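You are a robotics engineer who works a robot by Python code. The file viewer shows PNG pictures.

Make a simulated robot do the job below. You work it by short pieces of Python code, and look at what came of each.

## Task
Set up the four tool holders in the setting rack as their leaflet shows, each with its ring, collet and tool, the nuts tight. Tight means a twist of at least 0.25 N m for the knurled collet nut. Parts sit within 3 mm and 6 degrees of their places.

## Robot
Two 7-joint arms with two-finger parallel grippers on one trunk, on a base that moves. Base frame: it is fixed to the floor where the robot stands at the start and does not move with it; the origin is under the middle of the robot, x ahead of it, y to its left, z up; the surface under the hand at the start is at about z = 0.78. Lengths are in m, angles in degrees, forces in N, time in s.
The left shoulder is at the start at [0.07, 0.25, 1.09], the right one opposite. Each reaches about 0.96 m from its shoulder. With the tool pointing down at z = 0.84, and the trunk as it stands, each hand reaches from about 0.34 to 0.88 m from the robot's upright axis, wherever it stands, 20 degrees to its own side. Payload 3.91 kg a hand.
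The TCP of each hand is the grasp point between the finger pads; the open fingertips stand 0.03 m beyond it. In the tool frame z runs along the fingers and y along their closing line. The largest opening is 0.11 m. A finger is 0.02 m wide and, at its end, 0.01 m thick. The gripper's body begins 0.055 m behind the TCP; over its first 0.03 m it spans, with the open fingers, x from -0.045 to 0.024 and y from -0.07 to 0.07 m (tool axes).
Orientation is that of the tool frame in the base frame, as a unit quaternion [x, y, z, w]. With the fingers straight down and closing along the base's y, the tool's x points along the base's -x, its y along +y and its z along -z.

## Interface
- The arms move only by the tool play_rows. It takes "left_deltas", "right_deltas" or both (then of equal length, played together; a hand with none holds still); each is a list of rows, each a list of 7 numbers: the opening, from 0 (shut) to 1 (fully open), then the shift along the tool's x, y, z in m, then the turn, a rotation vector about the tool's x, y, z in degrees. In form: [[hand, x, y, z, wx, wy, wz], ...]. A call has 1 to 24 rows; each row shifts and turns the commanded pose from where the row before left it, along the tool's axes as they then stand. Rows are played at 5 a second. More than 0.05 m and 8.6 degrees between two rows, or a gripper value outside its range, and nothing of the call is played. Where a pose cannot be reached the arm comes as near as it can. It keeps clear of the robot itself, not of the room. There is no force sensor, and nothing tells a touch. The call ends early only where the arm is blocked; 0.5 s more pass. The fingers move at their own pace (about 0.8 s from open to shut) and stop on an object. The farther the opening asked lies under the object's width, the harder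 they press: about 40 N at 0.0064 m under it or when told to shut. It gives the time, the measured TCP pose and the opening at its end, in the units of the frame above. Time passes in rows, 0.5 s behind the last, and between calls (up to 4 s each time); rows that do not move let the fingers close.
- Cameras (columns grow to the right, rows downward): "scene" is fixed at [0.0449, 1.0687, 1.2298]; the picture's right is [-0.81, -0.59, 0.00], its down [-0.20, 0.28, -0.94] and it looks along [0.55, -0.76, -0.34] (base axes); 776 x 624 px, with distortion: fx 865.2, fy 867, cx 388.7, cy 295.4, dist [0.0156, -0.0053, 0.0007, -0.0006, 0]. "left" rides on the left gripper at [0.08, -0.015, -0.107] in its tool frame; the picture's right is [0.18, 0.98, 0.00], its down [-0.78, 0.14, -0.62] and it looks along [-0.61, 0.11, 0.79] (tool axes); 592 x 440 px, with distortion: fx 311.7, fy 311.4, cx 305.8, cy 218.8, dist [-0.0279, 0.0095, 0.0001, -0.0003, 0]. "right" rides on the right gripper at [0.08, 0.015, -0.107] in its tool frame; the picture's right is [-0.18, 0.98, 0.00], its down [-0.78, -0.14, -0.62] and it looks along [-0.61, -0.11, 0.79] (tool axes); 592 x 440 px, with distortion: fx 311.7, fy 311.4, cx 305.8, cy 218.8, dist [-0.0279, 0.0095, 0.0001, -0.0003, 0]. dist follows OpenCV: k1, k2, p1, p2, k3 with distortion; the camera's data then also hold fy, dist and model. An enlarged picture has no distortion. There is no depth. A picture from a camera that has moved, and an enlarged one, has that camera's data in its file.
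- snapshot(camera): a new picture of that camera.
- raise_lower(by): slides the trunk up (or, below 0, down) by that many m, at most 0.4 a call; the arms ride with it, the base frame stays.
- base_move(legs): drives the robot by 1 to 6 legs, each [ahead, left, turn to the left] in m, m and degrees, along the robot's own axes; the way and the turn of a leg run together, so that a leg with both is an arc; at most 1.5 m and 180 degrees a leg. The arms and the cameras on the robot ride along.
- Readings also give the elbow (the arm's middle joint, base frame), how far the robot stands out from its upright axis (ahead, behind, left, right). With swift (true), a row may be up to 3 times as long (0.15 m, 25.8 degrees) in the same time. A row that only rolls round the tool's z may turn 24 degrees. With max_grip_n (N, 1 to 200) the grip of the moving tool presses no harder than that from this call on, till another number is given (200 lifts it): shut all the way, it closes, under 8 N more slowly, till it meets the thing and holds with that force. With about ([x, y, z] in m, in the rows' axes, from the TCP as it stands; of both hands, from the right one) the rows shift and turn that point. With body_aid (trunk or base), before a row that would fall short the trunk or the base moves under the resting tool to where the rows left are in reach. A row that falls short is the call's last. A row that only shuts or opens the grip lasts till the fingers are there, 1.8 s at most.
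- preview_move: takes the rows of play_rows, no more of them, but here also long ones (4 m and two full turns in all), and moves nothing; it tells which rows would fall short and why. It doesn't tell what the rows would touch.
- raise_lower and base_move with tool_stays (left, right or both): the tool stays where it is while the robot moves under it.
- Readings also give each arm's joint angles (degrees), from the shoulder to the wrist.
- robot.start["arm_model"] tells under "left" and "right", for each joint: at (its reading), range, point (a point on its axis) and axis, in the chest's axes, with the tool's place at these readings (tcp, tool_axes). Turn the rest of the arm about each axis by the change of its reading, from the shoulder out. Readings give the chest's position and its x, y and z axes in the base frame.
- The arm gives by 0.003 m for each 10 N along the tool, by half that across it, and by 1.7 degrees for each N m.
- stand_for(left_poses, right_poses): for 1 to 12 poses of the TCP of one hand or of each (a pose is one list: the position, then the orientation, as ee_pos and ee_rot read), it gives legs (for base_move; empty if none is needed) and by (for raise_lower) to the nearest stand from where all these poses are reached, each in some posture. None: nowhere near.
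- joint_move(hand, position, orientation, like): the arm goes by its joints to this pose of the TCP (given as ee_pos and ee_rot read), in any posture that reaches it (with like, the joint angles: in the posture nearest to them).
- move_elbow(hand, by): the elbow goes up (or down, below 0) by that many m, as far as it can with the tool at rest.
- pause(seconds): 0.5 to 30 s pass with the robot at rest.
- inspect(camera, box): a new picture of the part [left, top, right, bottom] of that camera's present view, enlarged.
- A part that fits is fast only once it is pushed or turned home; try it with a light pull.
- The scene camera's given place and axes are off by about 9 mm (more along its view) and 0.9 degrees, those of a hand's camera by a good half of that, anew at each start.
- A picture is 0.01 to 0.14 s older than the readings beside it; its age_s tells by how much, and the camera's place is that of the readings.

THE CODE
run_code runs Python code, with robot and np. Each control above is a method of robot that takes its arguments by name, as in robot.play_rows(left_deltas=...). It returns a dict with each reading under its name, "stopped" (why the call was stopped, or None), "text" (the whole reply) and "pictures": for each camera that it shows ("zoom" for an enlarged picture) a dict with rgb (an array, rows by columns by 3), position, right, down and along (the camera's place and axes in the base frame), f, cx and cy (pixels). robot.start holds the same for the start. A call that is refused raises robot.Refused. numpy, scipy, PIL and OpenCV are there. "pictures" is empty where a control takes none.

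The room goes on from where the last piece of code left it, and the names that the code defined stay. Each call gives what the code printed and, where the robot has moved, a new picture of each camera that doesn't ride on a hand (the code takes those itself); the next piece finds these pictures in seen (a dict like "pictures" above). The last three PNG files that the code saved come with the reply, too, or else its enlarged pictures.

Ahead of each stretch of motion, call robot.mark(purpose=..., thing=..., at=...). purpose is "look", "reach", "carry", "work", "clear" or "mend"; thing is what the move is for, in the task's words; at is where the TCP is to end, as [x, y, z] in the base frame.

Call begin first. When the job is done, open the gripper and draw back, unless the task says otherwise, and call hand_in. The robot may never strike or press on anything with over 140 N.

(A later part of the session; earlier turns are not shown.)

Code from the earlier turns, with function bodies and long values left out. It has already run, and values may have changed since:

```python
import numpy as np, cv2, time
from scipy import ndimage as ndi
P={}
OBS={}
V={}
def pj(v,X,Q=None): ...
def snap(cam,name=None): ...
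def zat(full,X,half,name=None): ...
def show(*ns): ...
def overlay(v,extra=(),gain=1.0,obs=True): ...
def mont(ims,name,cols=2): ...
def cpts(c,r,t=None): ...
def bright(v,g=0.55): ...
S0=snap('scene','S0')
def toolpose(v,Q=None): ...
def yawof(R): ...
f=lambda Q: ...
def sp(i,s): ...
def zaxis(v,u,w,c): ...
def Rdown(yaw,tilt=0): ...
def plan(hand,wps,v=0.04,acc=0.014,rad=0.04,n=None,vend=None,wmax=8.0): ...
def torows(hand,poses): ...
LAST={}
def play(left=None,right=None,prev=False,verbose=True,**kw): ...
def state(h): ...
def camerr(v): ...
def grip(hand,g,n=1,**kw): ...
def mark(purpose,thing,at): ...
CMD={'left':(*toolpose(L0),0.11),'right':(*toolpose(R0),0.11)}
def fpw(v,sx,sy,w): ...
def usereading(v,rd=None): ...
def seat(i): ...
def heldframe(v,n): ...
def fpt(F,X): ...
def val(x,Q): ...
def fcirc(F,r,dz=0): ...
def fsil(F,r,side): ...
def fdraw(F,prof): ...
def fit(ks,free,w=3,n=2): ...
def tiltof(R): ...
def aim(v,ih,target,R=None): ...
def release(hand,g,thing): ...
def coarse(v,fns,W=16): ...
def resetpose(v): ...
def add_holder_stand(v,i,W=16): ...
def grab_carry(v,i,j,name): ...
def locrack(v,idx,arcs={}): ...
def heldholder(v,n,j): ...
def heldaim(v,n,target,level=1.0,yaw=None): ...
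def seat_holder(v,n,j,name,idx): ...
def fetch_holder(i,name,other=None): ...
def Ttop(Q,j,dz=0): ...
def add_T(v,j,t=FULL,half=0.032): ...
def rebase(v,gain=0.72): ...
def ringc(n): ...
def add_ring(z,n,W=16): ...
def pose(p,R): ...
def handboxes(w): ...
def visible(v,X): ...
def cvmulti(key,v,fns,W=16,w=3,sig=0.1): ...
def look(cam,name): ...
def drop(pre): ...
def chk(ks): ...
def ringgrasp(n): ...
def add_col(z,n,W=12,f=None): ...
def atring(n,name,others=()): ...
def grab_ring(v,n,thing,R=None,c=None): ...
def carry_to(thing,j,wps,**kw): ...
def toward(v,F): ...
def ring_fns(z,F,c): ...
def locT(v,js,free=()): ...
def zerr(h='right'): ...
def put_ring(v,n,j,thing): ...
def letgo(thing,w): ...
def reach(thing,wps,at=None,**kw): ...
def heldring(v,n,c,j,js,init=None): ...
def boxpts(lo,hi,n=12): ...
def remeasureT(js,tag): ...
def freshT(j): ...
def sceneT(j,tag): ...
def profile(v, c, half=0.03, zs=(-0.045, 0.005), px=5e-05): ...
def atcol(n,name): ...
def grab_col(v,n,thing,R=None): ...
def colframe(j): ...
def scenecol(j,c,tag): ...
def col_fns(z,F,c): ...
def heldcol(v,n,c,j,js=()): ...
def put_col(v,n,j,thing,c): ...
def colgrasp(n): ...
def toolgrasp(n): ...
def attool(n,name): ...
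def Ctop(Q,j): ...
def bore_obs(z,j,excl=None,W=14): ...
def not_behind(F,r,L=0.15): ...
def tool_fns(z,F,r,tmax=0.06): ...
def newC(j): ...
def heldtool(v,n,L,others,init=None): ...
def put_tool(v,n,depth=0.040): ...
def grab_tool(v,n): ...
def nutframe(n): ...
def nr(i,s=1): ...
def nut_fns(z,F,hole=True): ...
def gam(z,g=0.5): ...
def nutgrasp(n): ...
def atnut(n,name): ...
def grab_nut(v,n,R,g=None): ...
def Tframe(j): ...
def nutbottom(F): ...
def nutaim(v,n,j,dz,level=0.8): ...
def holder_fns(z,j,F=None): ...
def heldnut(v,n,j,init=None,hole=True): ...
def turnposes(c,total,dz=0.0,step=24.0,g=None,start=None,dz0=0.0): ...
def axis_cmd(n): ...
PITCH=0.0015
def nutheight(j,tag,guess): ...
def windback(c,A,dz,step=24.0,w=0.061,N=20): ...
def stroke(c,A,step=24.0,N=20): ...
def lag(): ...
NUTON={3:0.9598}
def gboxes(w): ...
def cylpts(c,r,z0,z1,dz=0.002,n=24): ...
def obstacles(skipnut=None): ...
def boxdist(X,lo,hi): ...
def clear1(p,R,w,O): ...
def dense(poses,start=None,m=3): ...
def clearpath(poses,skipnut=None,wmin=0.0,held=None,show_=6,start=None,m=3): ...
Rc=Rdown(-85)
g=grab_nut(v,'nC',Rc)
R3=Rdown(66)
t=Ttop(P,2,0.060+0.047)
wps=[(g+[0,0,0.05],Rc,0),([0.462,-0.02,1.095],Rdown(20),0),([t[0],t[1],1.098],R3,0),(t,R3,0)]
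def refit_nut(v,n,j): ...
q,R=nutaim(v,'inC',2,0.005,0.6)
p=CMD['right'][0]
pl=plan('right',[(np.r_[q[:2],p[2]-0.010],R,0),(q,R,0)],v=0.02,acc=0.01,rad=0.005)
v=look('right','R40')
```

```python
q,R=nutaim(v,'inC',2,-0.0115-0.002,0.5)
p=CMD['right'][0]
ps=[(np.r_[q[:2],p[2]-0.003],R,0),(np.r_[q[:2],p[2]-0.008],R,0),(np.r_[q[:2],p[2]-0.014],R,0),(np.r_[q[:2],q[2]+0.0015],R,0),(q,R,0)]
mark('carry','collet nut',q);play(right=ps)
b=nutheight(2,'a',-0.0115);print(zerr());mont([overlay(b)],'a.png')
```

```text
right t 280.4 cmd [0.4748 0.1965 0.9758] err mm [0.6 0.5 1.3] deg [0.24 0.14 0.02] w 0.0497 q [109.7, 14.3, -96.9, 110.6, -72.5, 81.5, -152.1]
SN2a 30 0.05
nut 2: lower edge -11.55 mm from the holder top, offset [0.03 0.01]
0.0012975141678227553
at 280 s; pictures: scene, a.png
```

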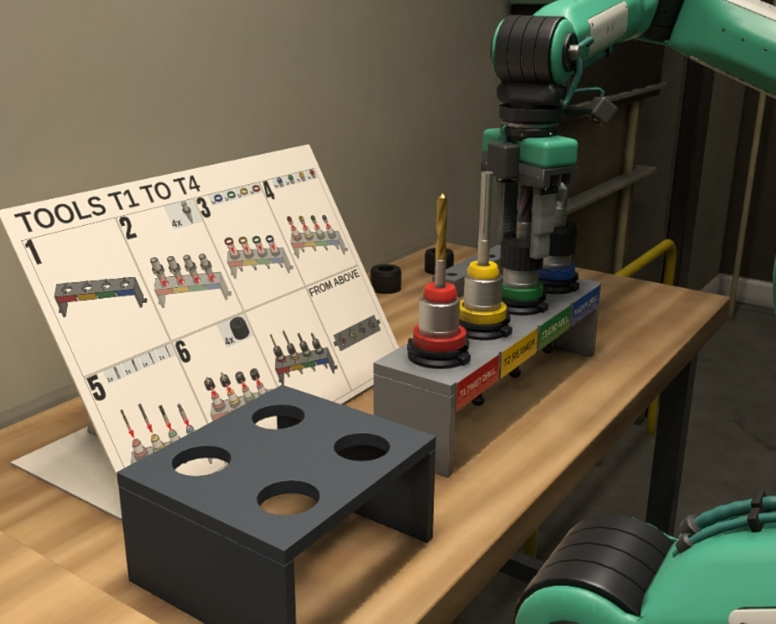

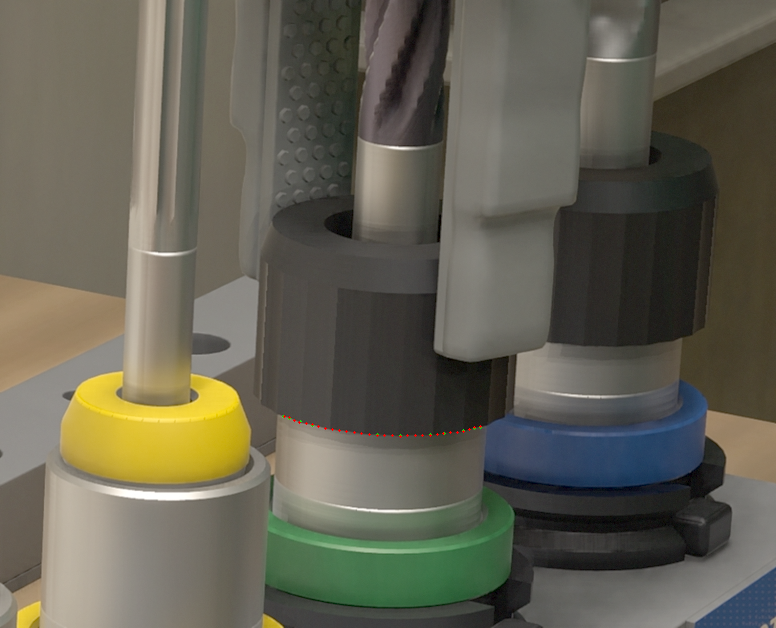

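```python
p,R,_=CMD['right'];sh=np.array([0.0004,0.0004,0]);c3=axis_cmd('inC')+sh
ps=turnposes(c3,295,dz=-PITCH*295/360,start=(p+sh,R,0.0))
L=clearpath(ps,wmin=0.061,show_=8)
assert L[0][1][0]>0.003
mark('work','collet nut',ps[-1][0]);play(right=ps,max_grip_n=20)
b=nutheight(2,'b',-0.0127);print(zerr(),lag(),LAST['right_elbow'])
```

```text
clearance mm: tool2/rail 8.1@14, hold2/tip+ 9.2@13, hold2/tip- 9.5@6, tool2/conn 15.1@10, hold2/fin+ 15.9@13, hold2/fin- 16.4@6, nut3/fin+ 16.4@12, nut3/fin- 16.6@2
right t 283.6 cmd [0.4758 0.1971 0.9746] err mm [-0.5 -0.1  0.4] deg [0.33 0.37 0.08] w 0.0497 q [146.9, -4.6, -134.7, 110.5, -27.8, 45.7, 110.8]
SN2b 30 0.04
nut 2: lower edge -12.88 mm from the holder top, offset [0.12 0.06]
0.0004266808344893791 0.08236394999322165 [0.3412, -0.0474, 1.4084]
at 284 s; pictures: scene, 614_zoom.png
```

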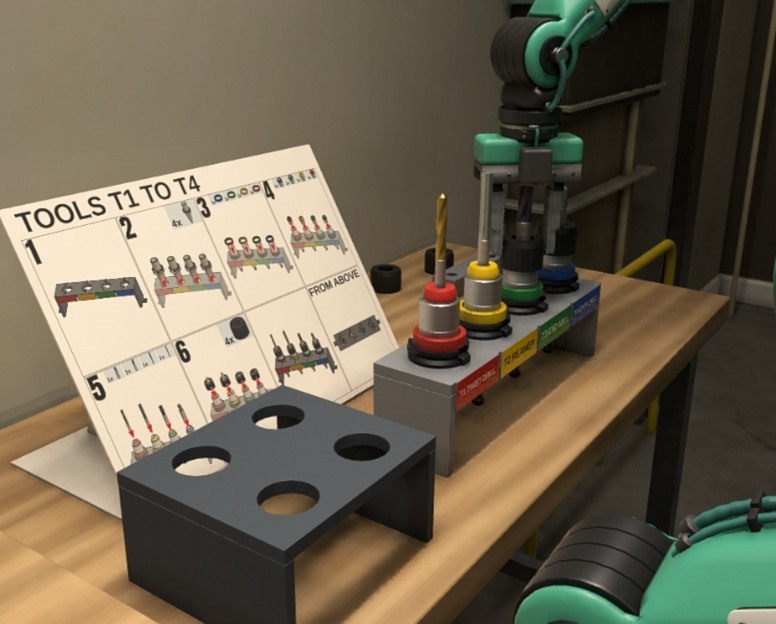

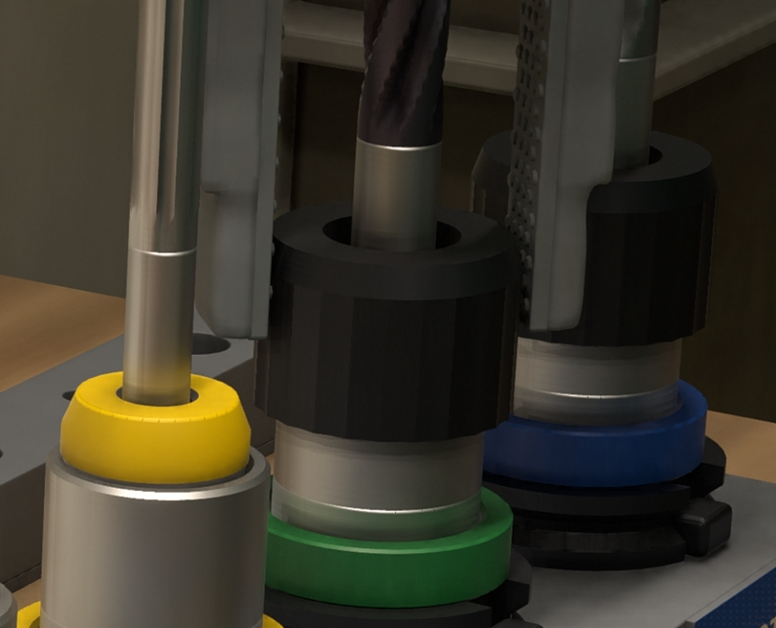

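```python
windback(c3,295,0.0008);stroke(c3,295);b=nutheight(2,'c',-0.0141);print(zerr(),lag())
assert abs(P['N2'][2]+0.0141)<0.0004
windback(c3,295,0.0003);stroke(c3,295);b=nutheight(2,'d',-0.0153);print(zerr(),lag())
```

```text
right t 288.4 cmd [0.4752 0.1969 0.9754] err mm [-0.2  0.6 -0.6] deg [0.15 0.08 0.34] w 0.0486 q [107.2, 14.4, -95.0, 110.7, -74.4, 83.4, -151.5]
right t 291.6 cmd [0.4758 0.1971 0.9741] err mm [-0.7  1.6 -1.5] deg [ 0.27  0.52 -0.28] w 0.0481 q [145.5, -3.6, -133.6, 110.3, -30.2, 46.6, 113.2]
elbow [0.3471, -0.0553, 1.4069]
SN2c 30 0.05
nut 2: lower edge -13.95 mm from the holder top, offset [0.36 0.18]
-0.001544152498843987 -0.27812749936450387
right t 296.1 cmd [0.4752 0.1969 0.9744] err mm [-0.3  0.9 -0.3] deg [0.02 0.27 0.18] w 0.0491 q [106.8, 14.3, -94.5, 110.4, -74.4, 84.0, -151.5]
right t 299.3 cmd [0.4758 0.1971 0.9732] err mm [-0.3 -0.6 -0.8] deg [ 0.28  0.27 -0.02] w 0.048 q [144.7, -2.7, -132.6, 110.6, -32.5, 47.1, 114.9]
elbow [0.351, -0.0618, 1.4003]
SN2d 30 0.03
nut 2: lower edge -15.24 mm from the holder top, offset [0.27 0.13]
-0.0008149858321773173 -0.021778836540284424
at 299 s; pictures: scene, 618_zoom.png, 621_zoom.png
```

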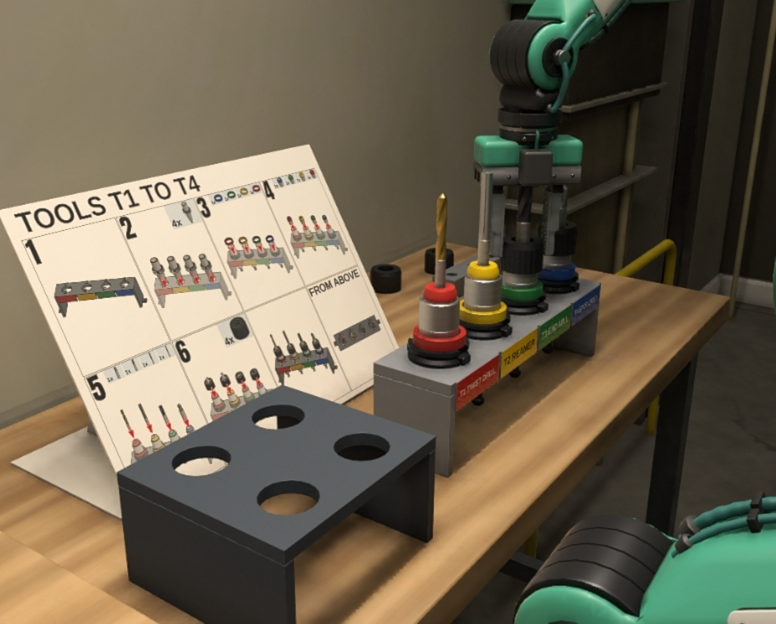

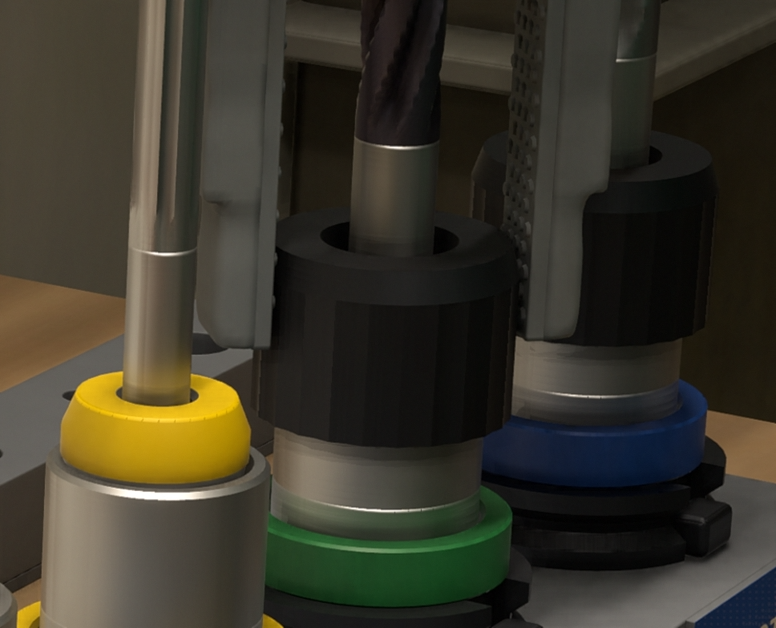

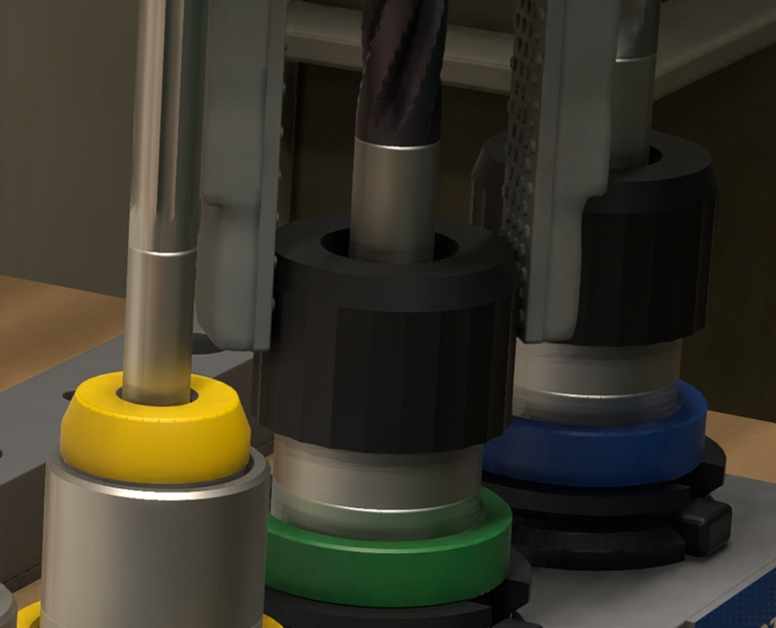

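```python
windback(c3,260,0.0003)
ps=turnposes(c3,180,dz=-PITCH*180/360);ps+=turnposes(c3,30,dz=-PITCH*30/360,step=10,start=ps[-1])
mark('work','collet nut',ps[-1][0]);play(right=ps,max_grip_n=20)
b=nutheight(2,'e',-0.016);print(zerr(),lag())
```

```text
right t 303.6 cmd [0.4749 0.1971 0.9735] err mm [-0.2  0.3 -0.2] deg [ 0.06  0.27 -0.03] w 0.0494 q [110.2, 14.1, -97.9, 110.7, -72.2, 80.6, -117.3]
right t 306.7 cmd [0.4759 0.1976 0.9726] err mm [-0.2 -0.5 -1.5] deg [0.23 0.53 0.61] w 0.0494 q [135.7, 4.2, -123.9, 110.6, -47.6, 54.8, 76.2]
SN2e 30 0.05
nut 2: lower edge -16.12 mm from the holder top, offset [0.12 0.06]
-0.001539985832177293 0.6125435511006274
at 307 s; pictures: scene, 625_zoom.png
```

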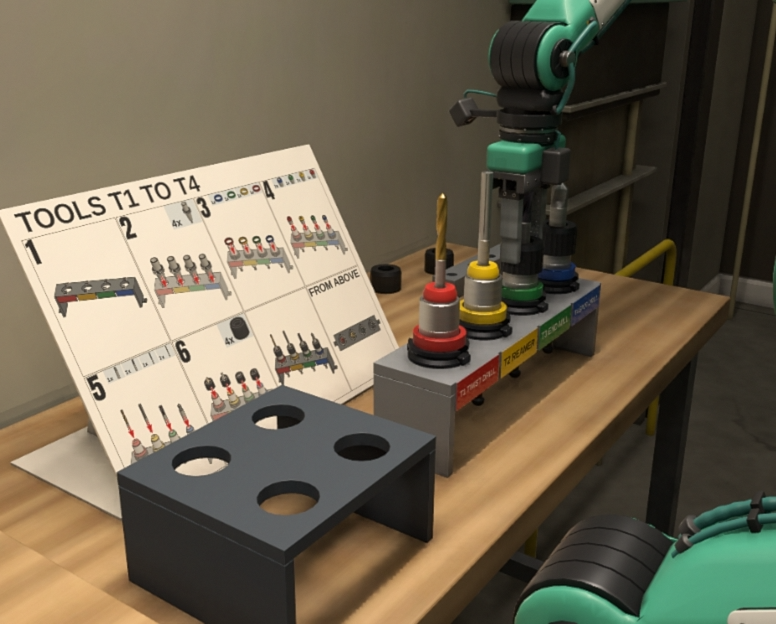

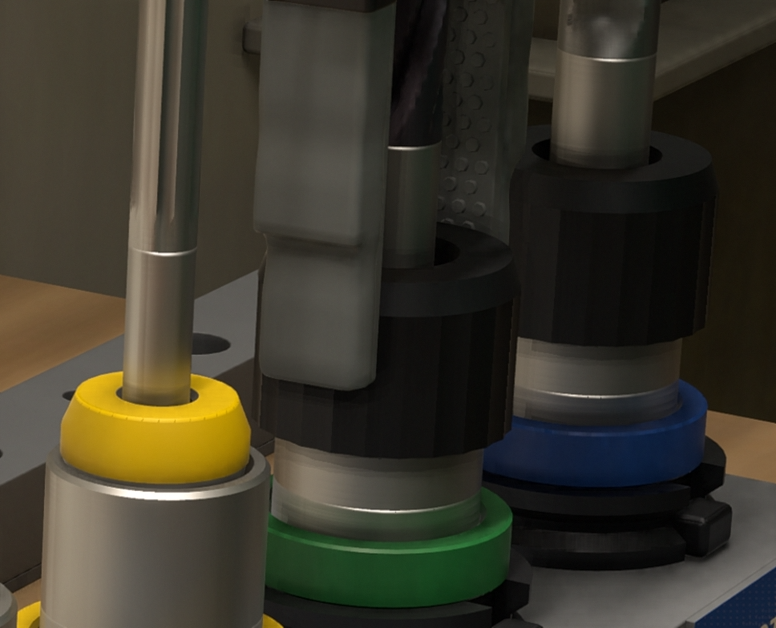

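```python
ps=turnposes(c3,10,dz=0,step=4)
mark('work','collet nut',ps[-1][0]);play(right=ps,max_grip_n=26)
b=nutheight(2,'f',-0.016);print(zerr(),lag())
```

```text
right t 307.7 cmd [0.4759 0.1975 0.9726] err mm [-0.2 -0.5 -1.6] deg [0.27 0.27 0.63] w 0.0494 q [137.4, 3.0, -125.5, 110.6, -45.3, 53.3, 84.5]
SN2f 30 0.05
nut 2: lower edge -16.14 mm from the holder top, offset [0.13 0.07]
-0.001639985832177282 0.6331859464785399
at 308 s; pictures: scene, 628_zoom.png
```

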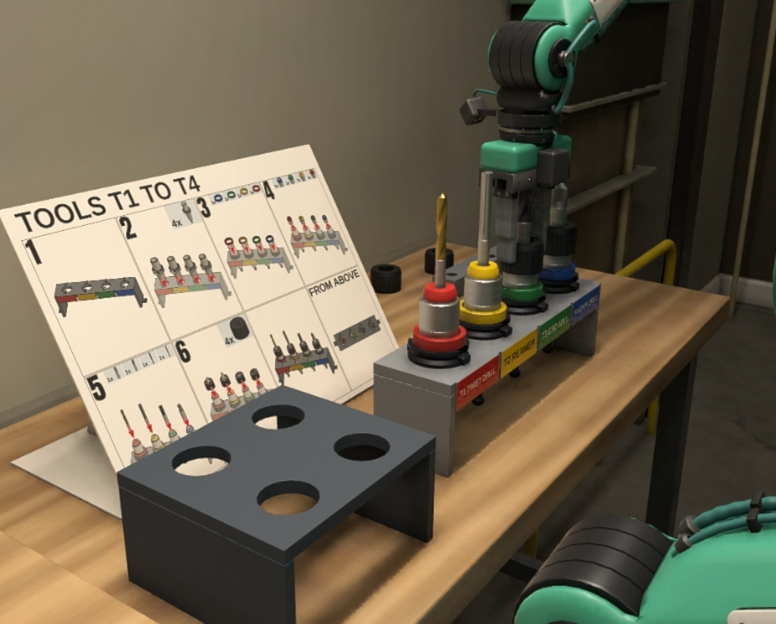

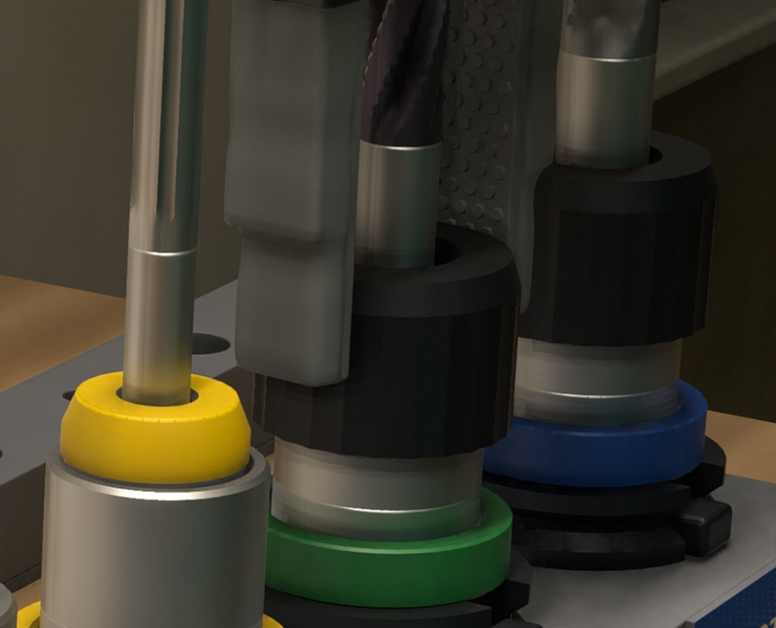

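```python
def facetprof(b,j,zrel=0.008):
    c=Ttop(P,j,P['N%d'%j][2]);F=lambda Q:(c,np.eye(3));a=toward(b,F);an=np.linspace(a-60,a+60,481)
    pr=0
    for z in np.linspace(0.003,0.011,12):
        q=pj(b,cpts(c+[0,0,z],0.0248,np.radians(an))).astype(np.float32)
        pr=pr+cv2.remap(b['rgb'].astype(np.float32).mean(2),q[None,:,0],q[None,:,1],cv2.INTER_LINEAR)[0]/12
    return an-a,pr
def facetphase(b,j,per=15.0):
    an,pr=facetprof(b,j);g=np.abs(np.gradient(ndi.gaussian_filter1d(pr,1.5)));g=np.minimum(g,np.percentile(g,95))
    z=(g*np.exp(2j*np.pi*an/per)).sum();return np.angle(z)/2/np.pi*per,abs(z)/g.sum()
for k in ['SN2c','SN2d','SN2e','SN2f']:
    print(k,[(per,np.round(facetphase(V[k],2,per),2)) for per in (11.25,12,12.857,15,18)])
A=[np.clip(V[k]['rgb'][300:480,230:540].astype(float)*2.6,0,255).astype(np.uint8) for k in ['SN2e','SN2f']]
mont([cv2.resize(a,None,fx=2,fy=2) for a in A],'a.png',cols=1)
```

```text
SN2c [(11.25, array([-0.08,  0.07])), (12, array([2.2 , 0.11])), (12.857, array([-2.03,  0.06])), (15, array([7.25, 0.39])), (18, array([-1.79,  0.17]))]
SN2d [(11.25, array([-1.77,  0.06])), (12, array([3.69, 0.06])), (12.857, array([0.98, 0.07])), (15, array([-6.97,  0.4 ])), (18, array([-0.8 ,  0.16]))]
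SN2e [(11.25, array([0.14, 0.07])), (12, array([3.88, 0.05])), (12.857, array([0.99, 0.09])), (15, array([-6.59,  0.42])), (18, array([-0.57,  0.19]))]
SN2f [(11.25, array([2.87, 0.14])), (12, array([5.38, 0.09])), (12.857, array([6.36, 0.15])), (15, array([-1.63,  0.38])), (18, array([3.79, 0.15]))]
at 308 s; pictures: a.png
```

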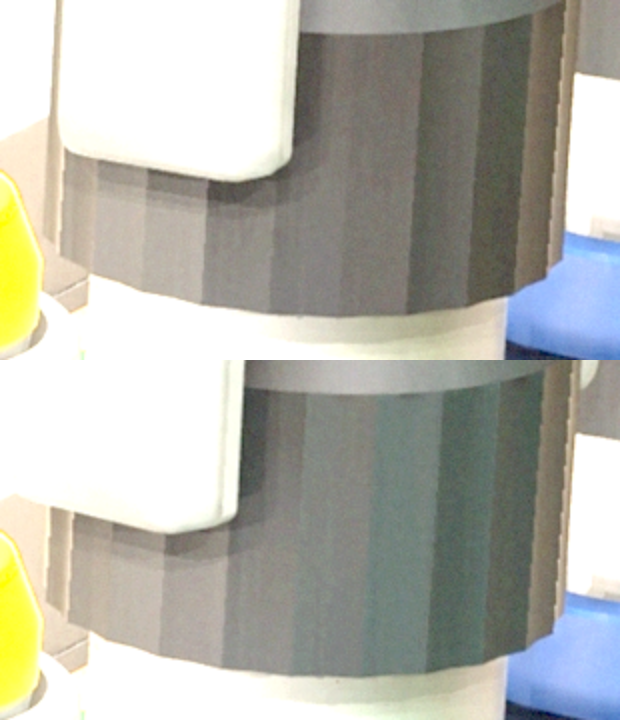

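```python
def finish(j,c,A,tag,N=26,step=4):
    ps=turnposes(c,A,dz=0,step=step);mark('work','collet nut',ps[-1][0]);play(right=ps,max_grip_n=N)
    b=nutheight(j,tag,-0.016);ph=facetphase(b,j);print('lag %.2f zerr %.1f phase %.2f (%.2f)'%(lag(),zerr()*1000,ph[0],ph[1]));return ph[0]
ph0=-1.63
ph=finish(2,c3,12,'g');print('turned',(ph0-ph)%15)
```

```text
right t 309.0 cmd [0.4759 0.1974 0.9726] err mm [ 1.9 -0.6 -1.7] deg [-0.04  0.29  0.73] w 0.0498 q [139.4, 1.5, -127.4, 110.5, -42.4, 51.7, 94.1]
SN2g 30 0.04
nut 2: lower edge -16.07 mm from the holder top, offset [0.06 0.03]
lag 0.73 zerr -1.7 phase 5.79 (0.45)
turned 7.5818935795279545
at 309 s; pictures: scene, 631_zoom.png
```

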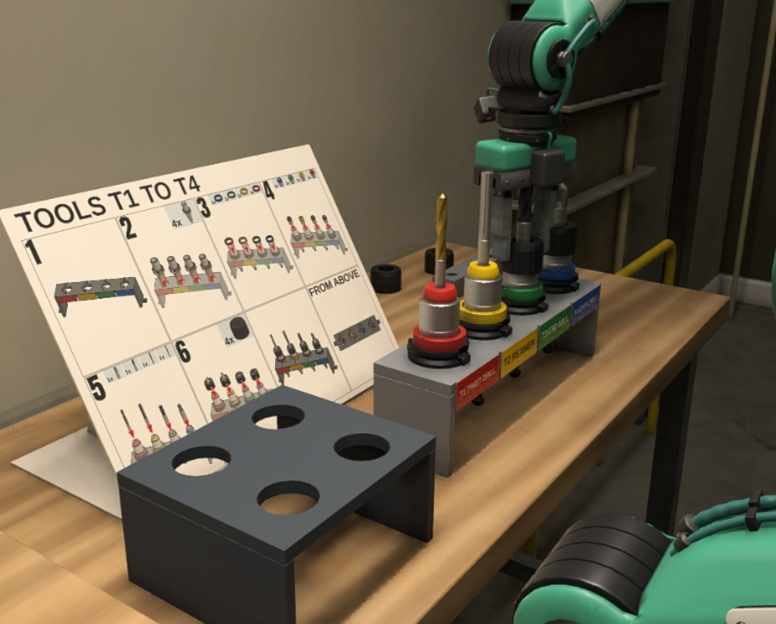

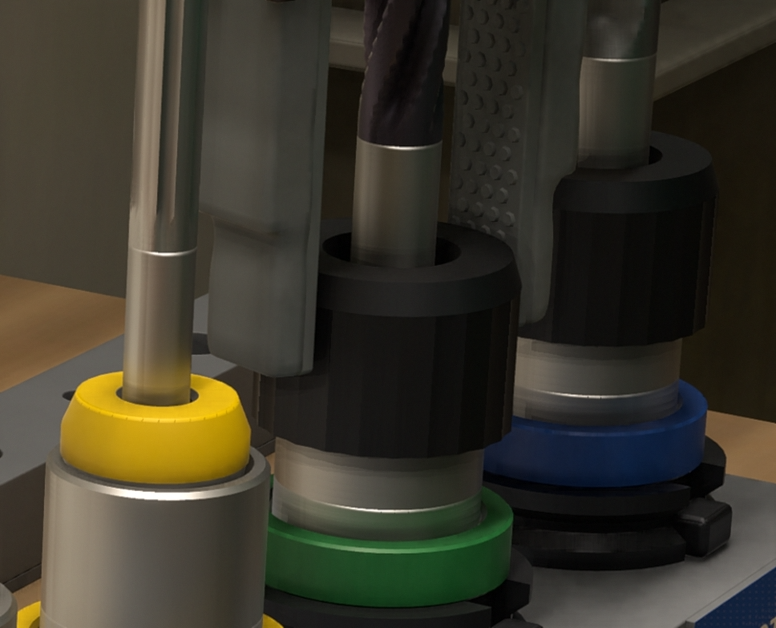

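```python
ph0=ph
ph=finish(2,c3,7,'h',N=28,step=3.5);print('turned',(ph0-ph+3)%15-3)
```

```text
right t 310.1 cmd [0.4759 0.1973 0.9726] err mm [ 2.2 -0.8 -1.5] deg [-0.16  0.2   0.46] w 0.0496 q [140.5, 0.5, -128.6, 110.3, -40.4, 50.8, 99.8]
SN2h 30 0.04
nut 2: lower edge -16.07 mm from the holder top, offset [0.07 0.04]
lag 0.46 zerr -1.5 phase 5.43 (0.46)
turned 0.3538410901441482
at 310 s; pictures: scene, 634_zoom.png
```

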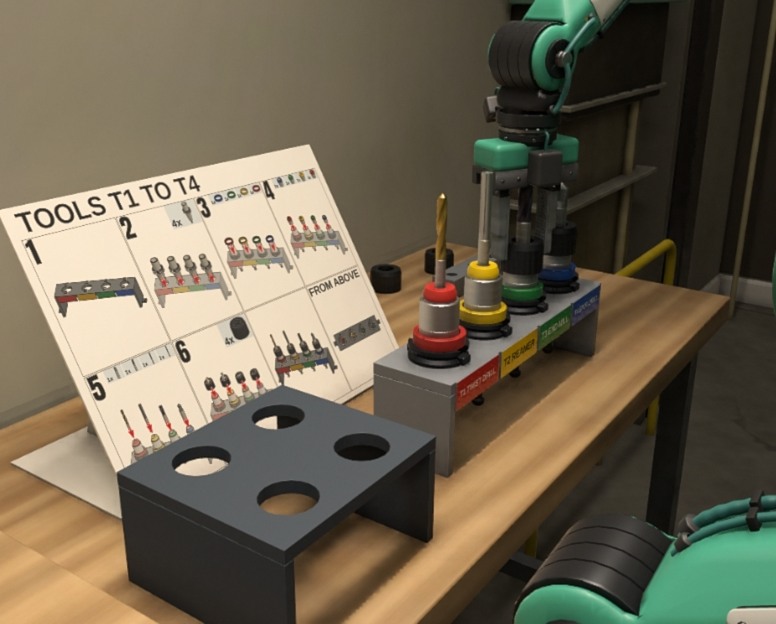

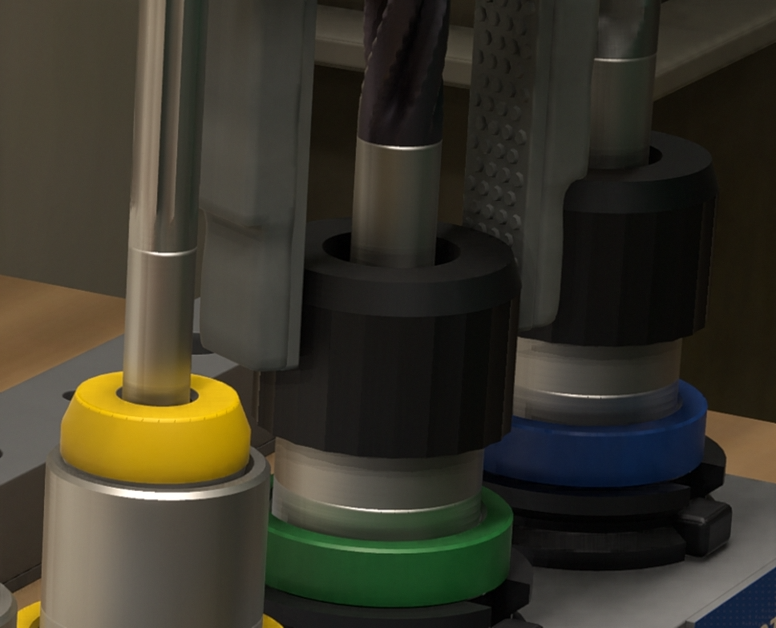

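```python
ph0=ph
p,R,_=CMD['right'];ps=[(p,R,0.0)]+turnposes(c3,1.5,dz=0,step=3)
mark('work','collet nut',ps[-1][0]);play(right=ps,max_grip_n=45)
b=nutheight(2,'i',-0.016);ph=facetphase(b,2)[0];print('turned',(ph0-ph+3)%15-3,'lag',lag())
```

```text
right t 311.0 cmd [0.4759 0.1973 0.9726] err mm [ 2.1 -0.9 -1.5] deg [-0.19  0.09  0.44] w 0.0492 q [140.9, 0.3, -128.9, 110.5, -40.1, 50.4, 101.1]
SN2i 30 0.05
nut 2: lower edge -16.06 mm from the holder top, offset [0.07 0.04]
turned 0.25581440766400654 lag 0.4356598734041732
at 311 s; pictures: scene, 637_zoom.png
```

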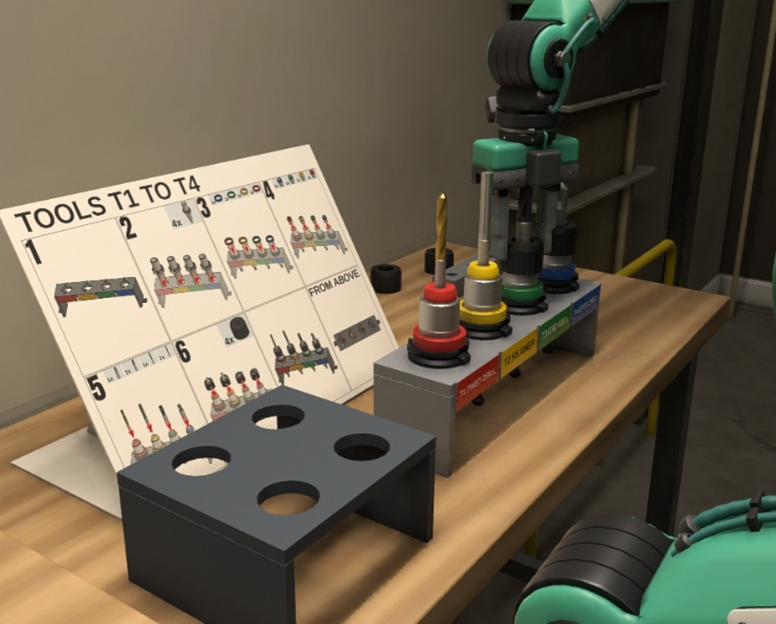

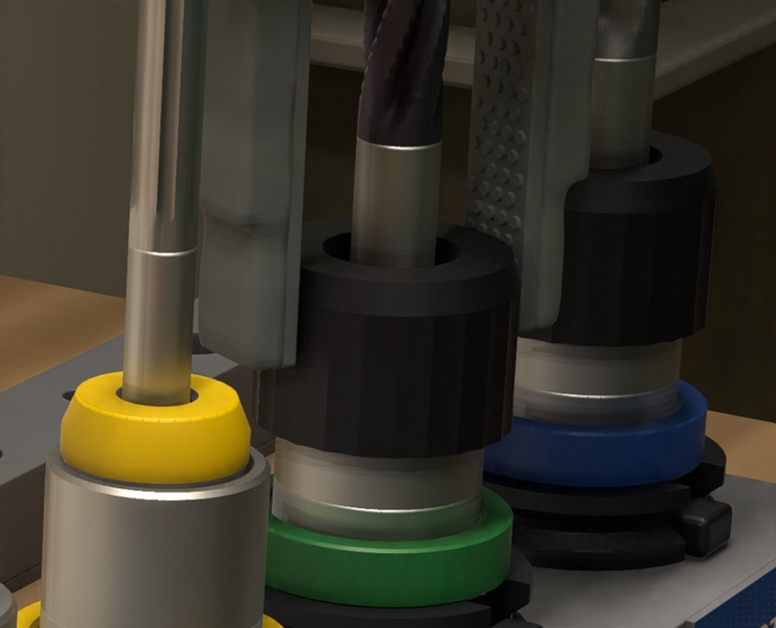

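```python
ph0=ph
ph=finish(2,c3,13,'j',N=30,step=4.5);print('turned',(ph0-ph+3)%15-3)
```

```text
right t 312.1 cmd [0.4758 0.1972 0.9726] err mm [ 0.3 -1.2 -1.6] deg [-0.07  0.05  0.67] w 0.048 q [143.0, -1.4, -130.9, 110.6, -36.3, 48.6, 110.9]
SN2j 30 0.04
nut 2: lower edge -16.09 mm from the holder top, offset [0.15 0.08]
lag 0.67 zerr -1.6 phase -0.69 (0.45)
turned 5.865142246830526
at 312 s; pictures: scene, 640_zoom.png
```

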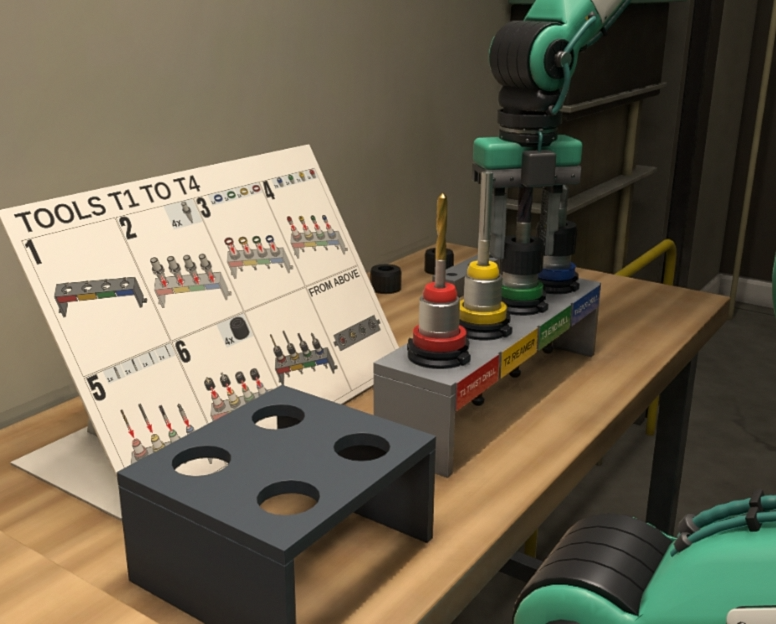

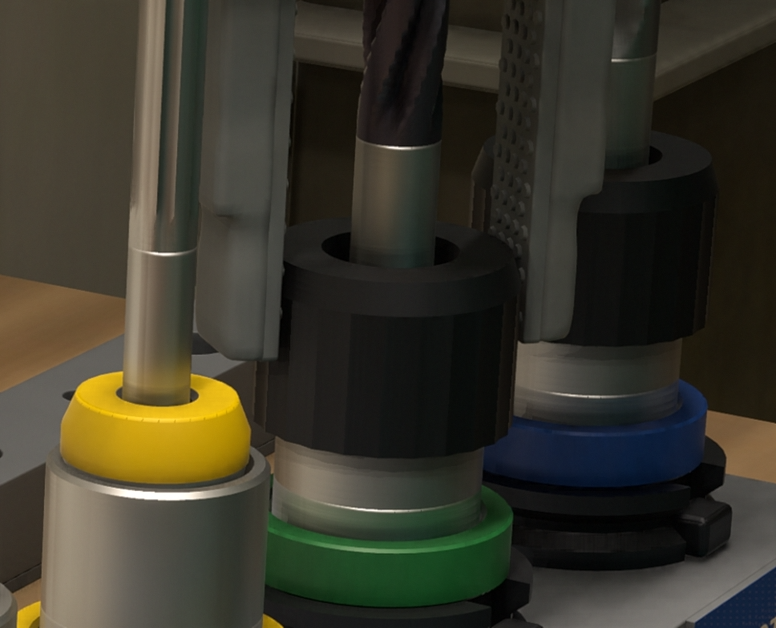

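```python
b=gam(zat(S0,Ttop(P,2,-0.045),0.03),.6)
r=snap('right')
mont([b,gam(V['R40Sh'],1.0) if False else bright(V['R40Sh'],.6),bright(r,.6)],'a.png')
print(yawof(CMD['right'][1]))
```

```text
137.49112583828028
at 312 s; pictures: a.png
```

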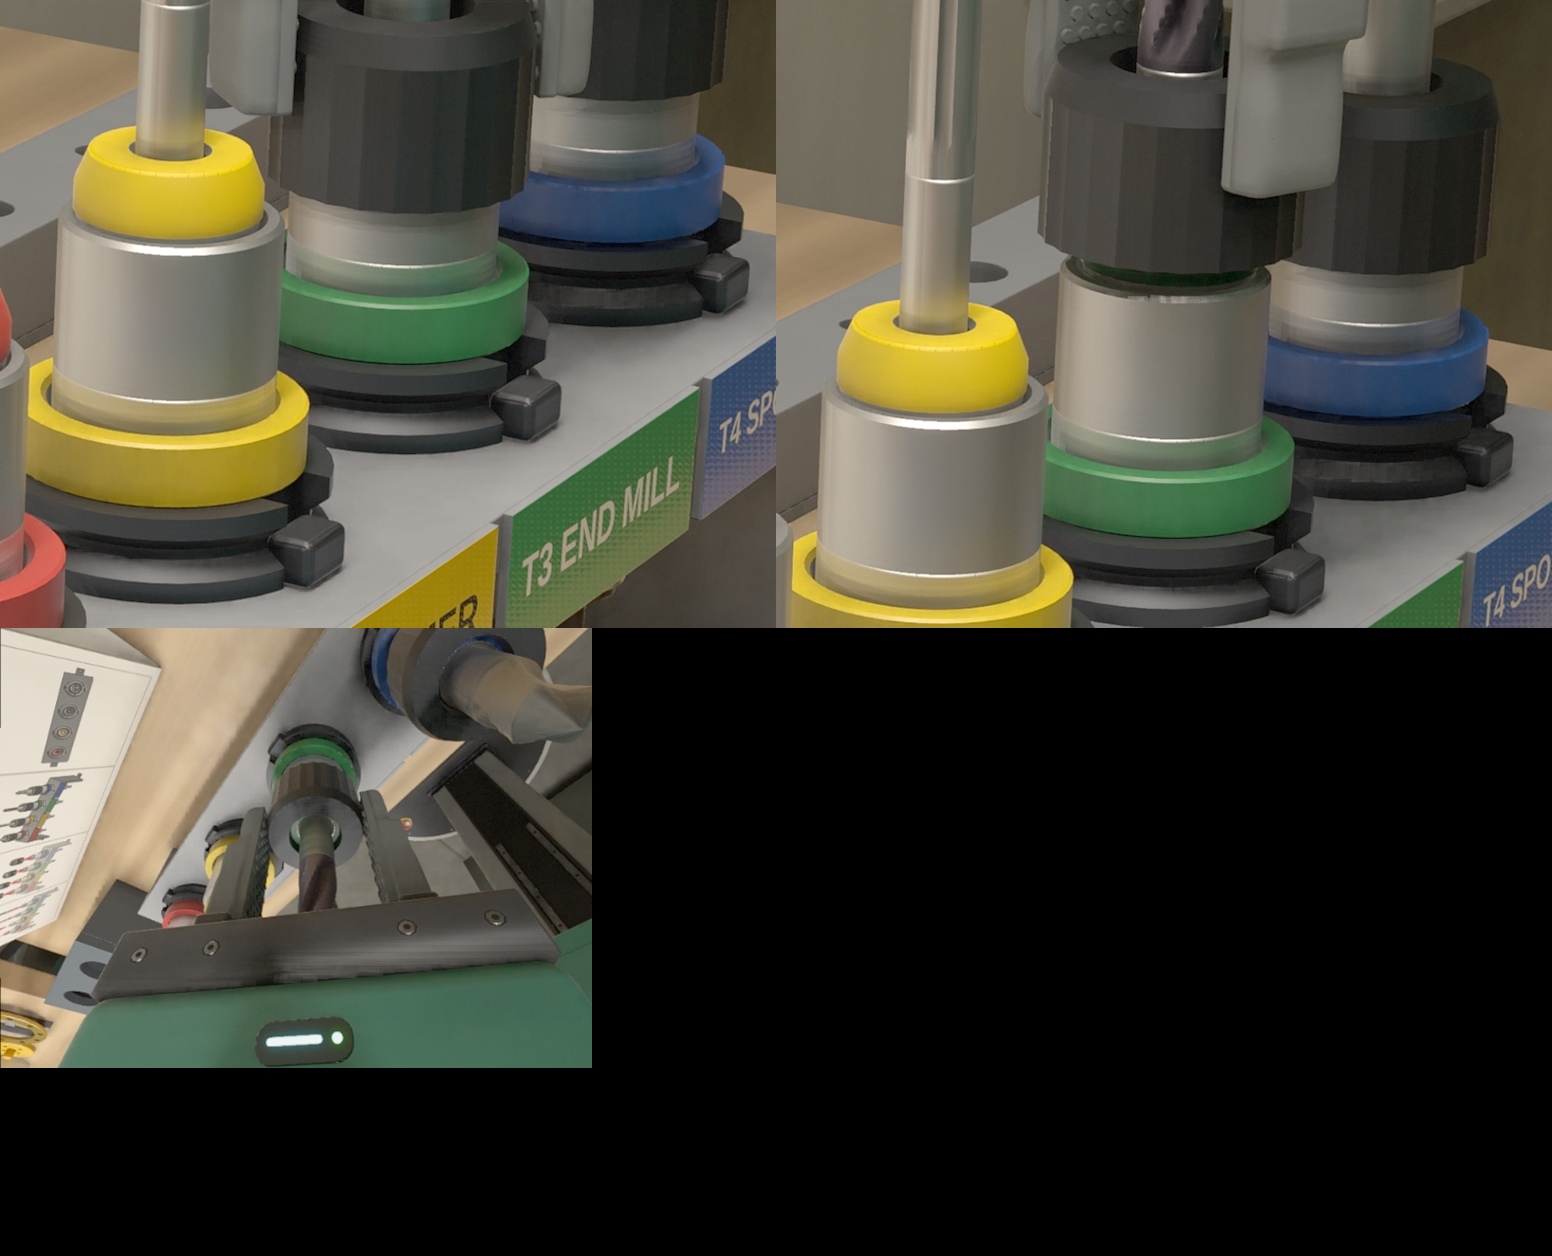

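```python
ph0=ph
ph=finish(2,c3,8,'k',N=30,step=4);print('turned',(ph0-ph+3)%15-3)
```

```text
right t 313.1 cmd [0.4758 0.1971 0.9726] err mm [ 0.4 -1.1 -1.6] deg [-0.17  0.1   1.33] w 0.048 q [144.0, -2.5, -132.1, 110.4, -33.9, 47.8, 116.3]
SN2k 30 0.05
nut 2: lower edge -16.06 mm from the holder top, offset [0.27 0.13]
lag 1.33 zerr -1.6 phase 6.01 (0.41)
turned 8.299083345016623
at 313 s; pictures: scene, 645_zoom.png
```

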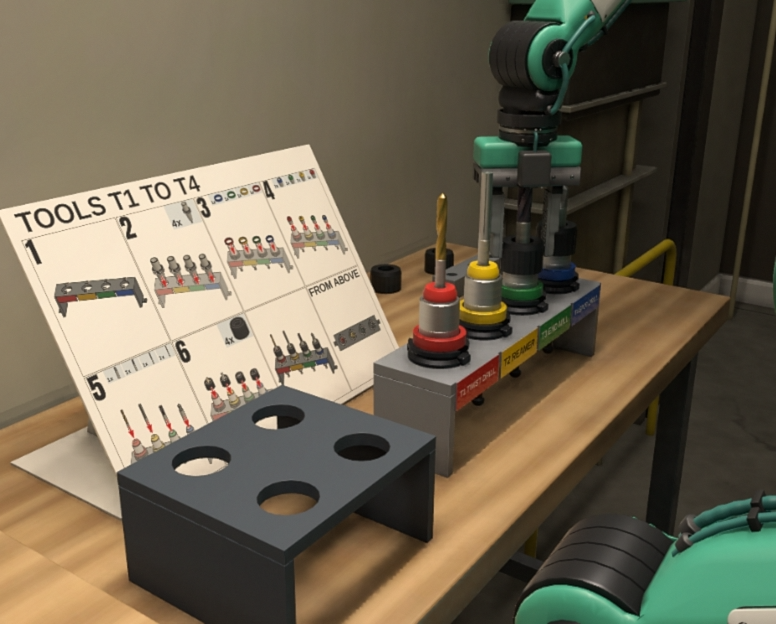

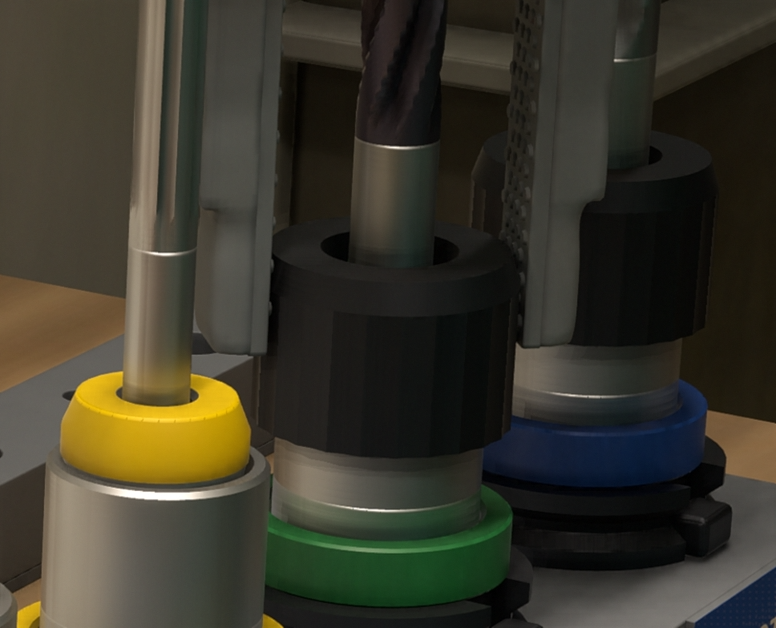

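```python
l0=lag()
p,R,_=CMD['right'];mark('clear','collet nut',p+0.075*R[:,0]+[0,0,0.035])
play(right=[(p,R,0.066)])
print('spring-back',l0-lag())
b=nutheight(2,'rel',-0.016);print(facetphase(b,2));NUTON[2]=0.9598
v=look('right','R41')
def drawboxes(im,z,p,R,w,names=None,col=(255,0,0)):
    for k,(lo,hi) in gboxes(w).items():
        if names and k not in names: continue
        C=np.array([[x,y,zz] for x in (lo[0],hi[0]) for y in (lo[1],hi[1]) for zz in (lo[2],hi[2])]);q=pj(z,p+C@R.T)
        for a in range(8):
            for bb in (1,2,4):
                if not a&bb: cv2.line(im,tuple(int(round(t)) for t in q[a]),tuple(int(round(t)) for t in q[a|bb]),col,1)
    return im
ph_,Rh=toolpose(v)
z=gam(zat(S0,ph_+[0,0,0.075],0.085),.6)
mont([z,drawboxes(z['rgb'].copy(),z,ph_,Rh,0.066)],'a.png')
for j in robot.start['arm_model']['right']['joints'] if 'joints' in robot.start['arm_model']['right'] else [robot.start['arm_model']['right']]: print(j)
```

```text
right t 313.9 cmd [0.4758 0.1971 0.9726] err mm [ 2.   0.5 -1.1] deg [ 0.09 -0.15  0.2 ] w 0.0661 q [144.4, -2.8, -132.3, 110.4, -33.6, 47.2, 117.2]
spring-back 1.1285571186830647
SN2rel 30 0.05
nut 2: lower edge -16.07 mm from the holder top, offset [0.04 0.02]
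(np.float64(6.576082164112118), np.float64(0.4253415412918124))
{'at': [104.65, -0.1, -70.75, 70.22, -82.03, 112.57, -105.59], 'range': [[-66.0, 170.0], [-23.0, 147.0], [-147.0, 147.0], [2.0, 144.0], [-164.0, 164.0], [-115.0, 115.0], [-172.0, 172.0]], 'point': [[0.0661, -0.1768, 0.0002], [0.0661, -0.2524, 0.0], [0.1821, -0.2522, 0.0308], [0.451, -0.233, 0.109], [0.4989, -0.1342, 0.1576], [0.5608, 0.0892, 0.2553], [0.5612, 0.0894, 0.2003]], 'axis': [[0.0, -1.0, -0.0022], [0.2563, 0.0021, -0.9666], [0.9666, 0.0011, 0.2563], [-0.2415, -0.3317, 0.9119], [0.2461, 0.8881, 0.3882], [-0.9631, 0.2691, -0.005], [0.0061, 0.0033, -1.0]], 'slides': [False, False, False, False, False, False, False], 'tcp': [0.562, 0.0898, 0.0653], 'tool_axes': [[-1.0, 0.0002, -0.0061], [0.0002, 1.0, 0.0033], [0.0061, 0.0033, -1.0]]}
at 314 s; pictures: scene, a.png
```

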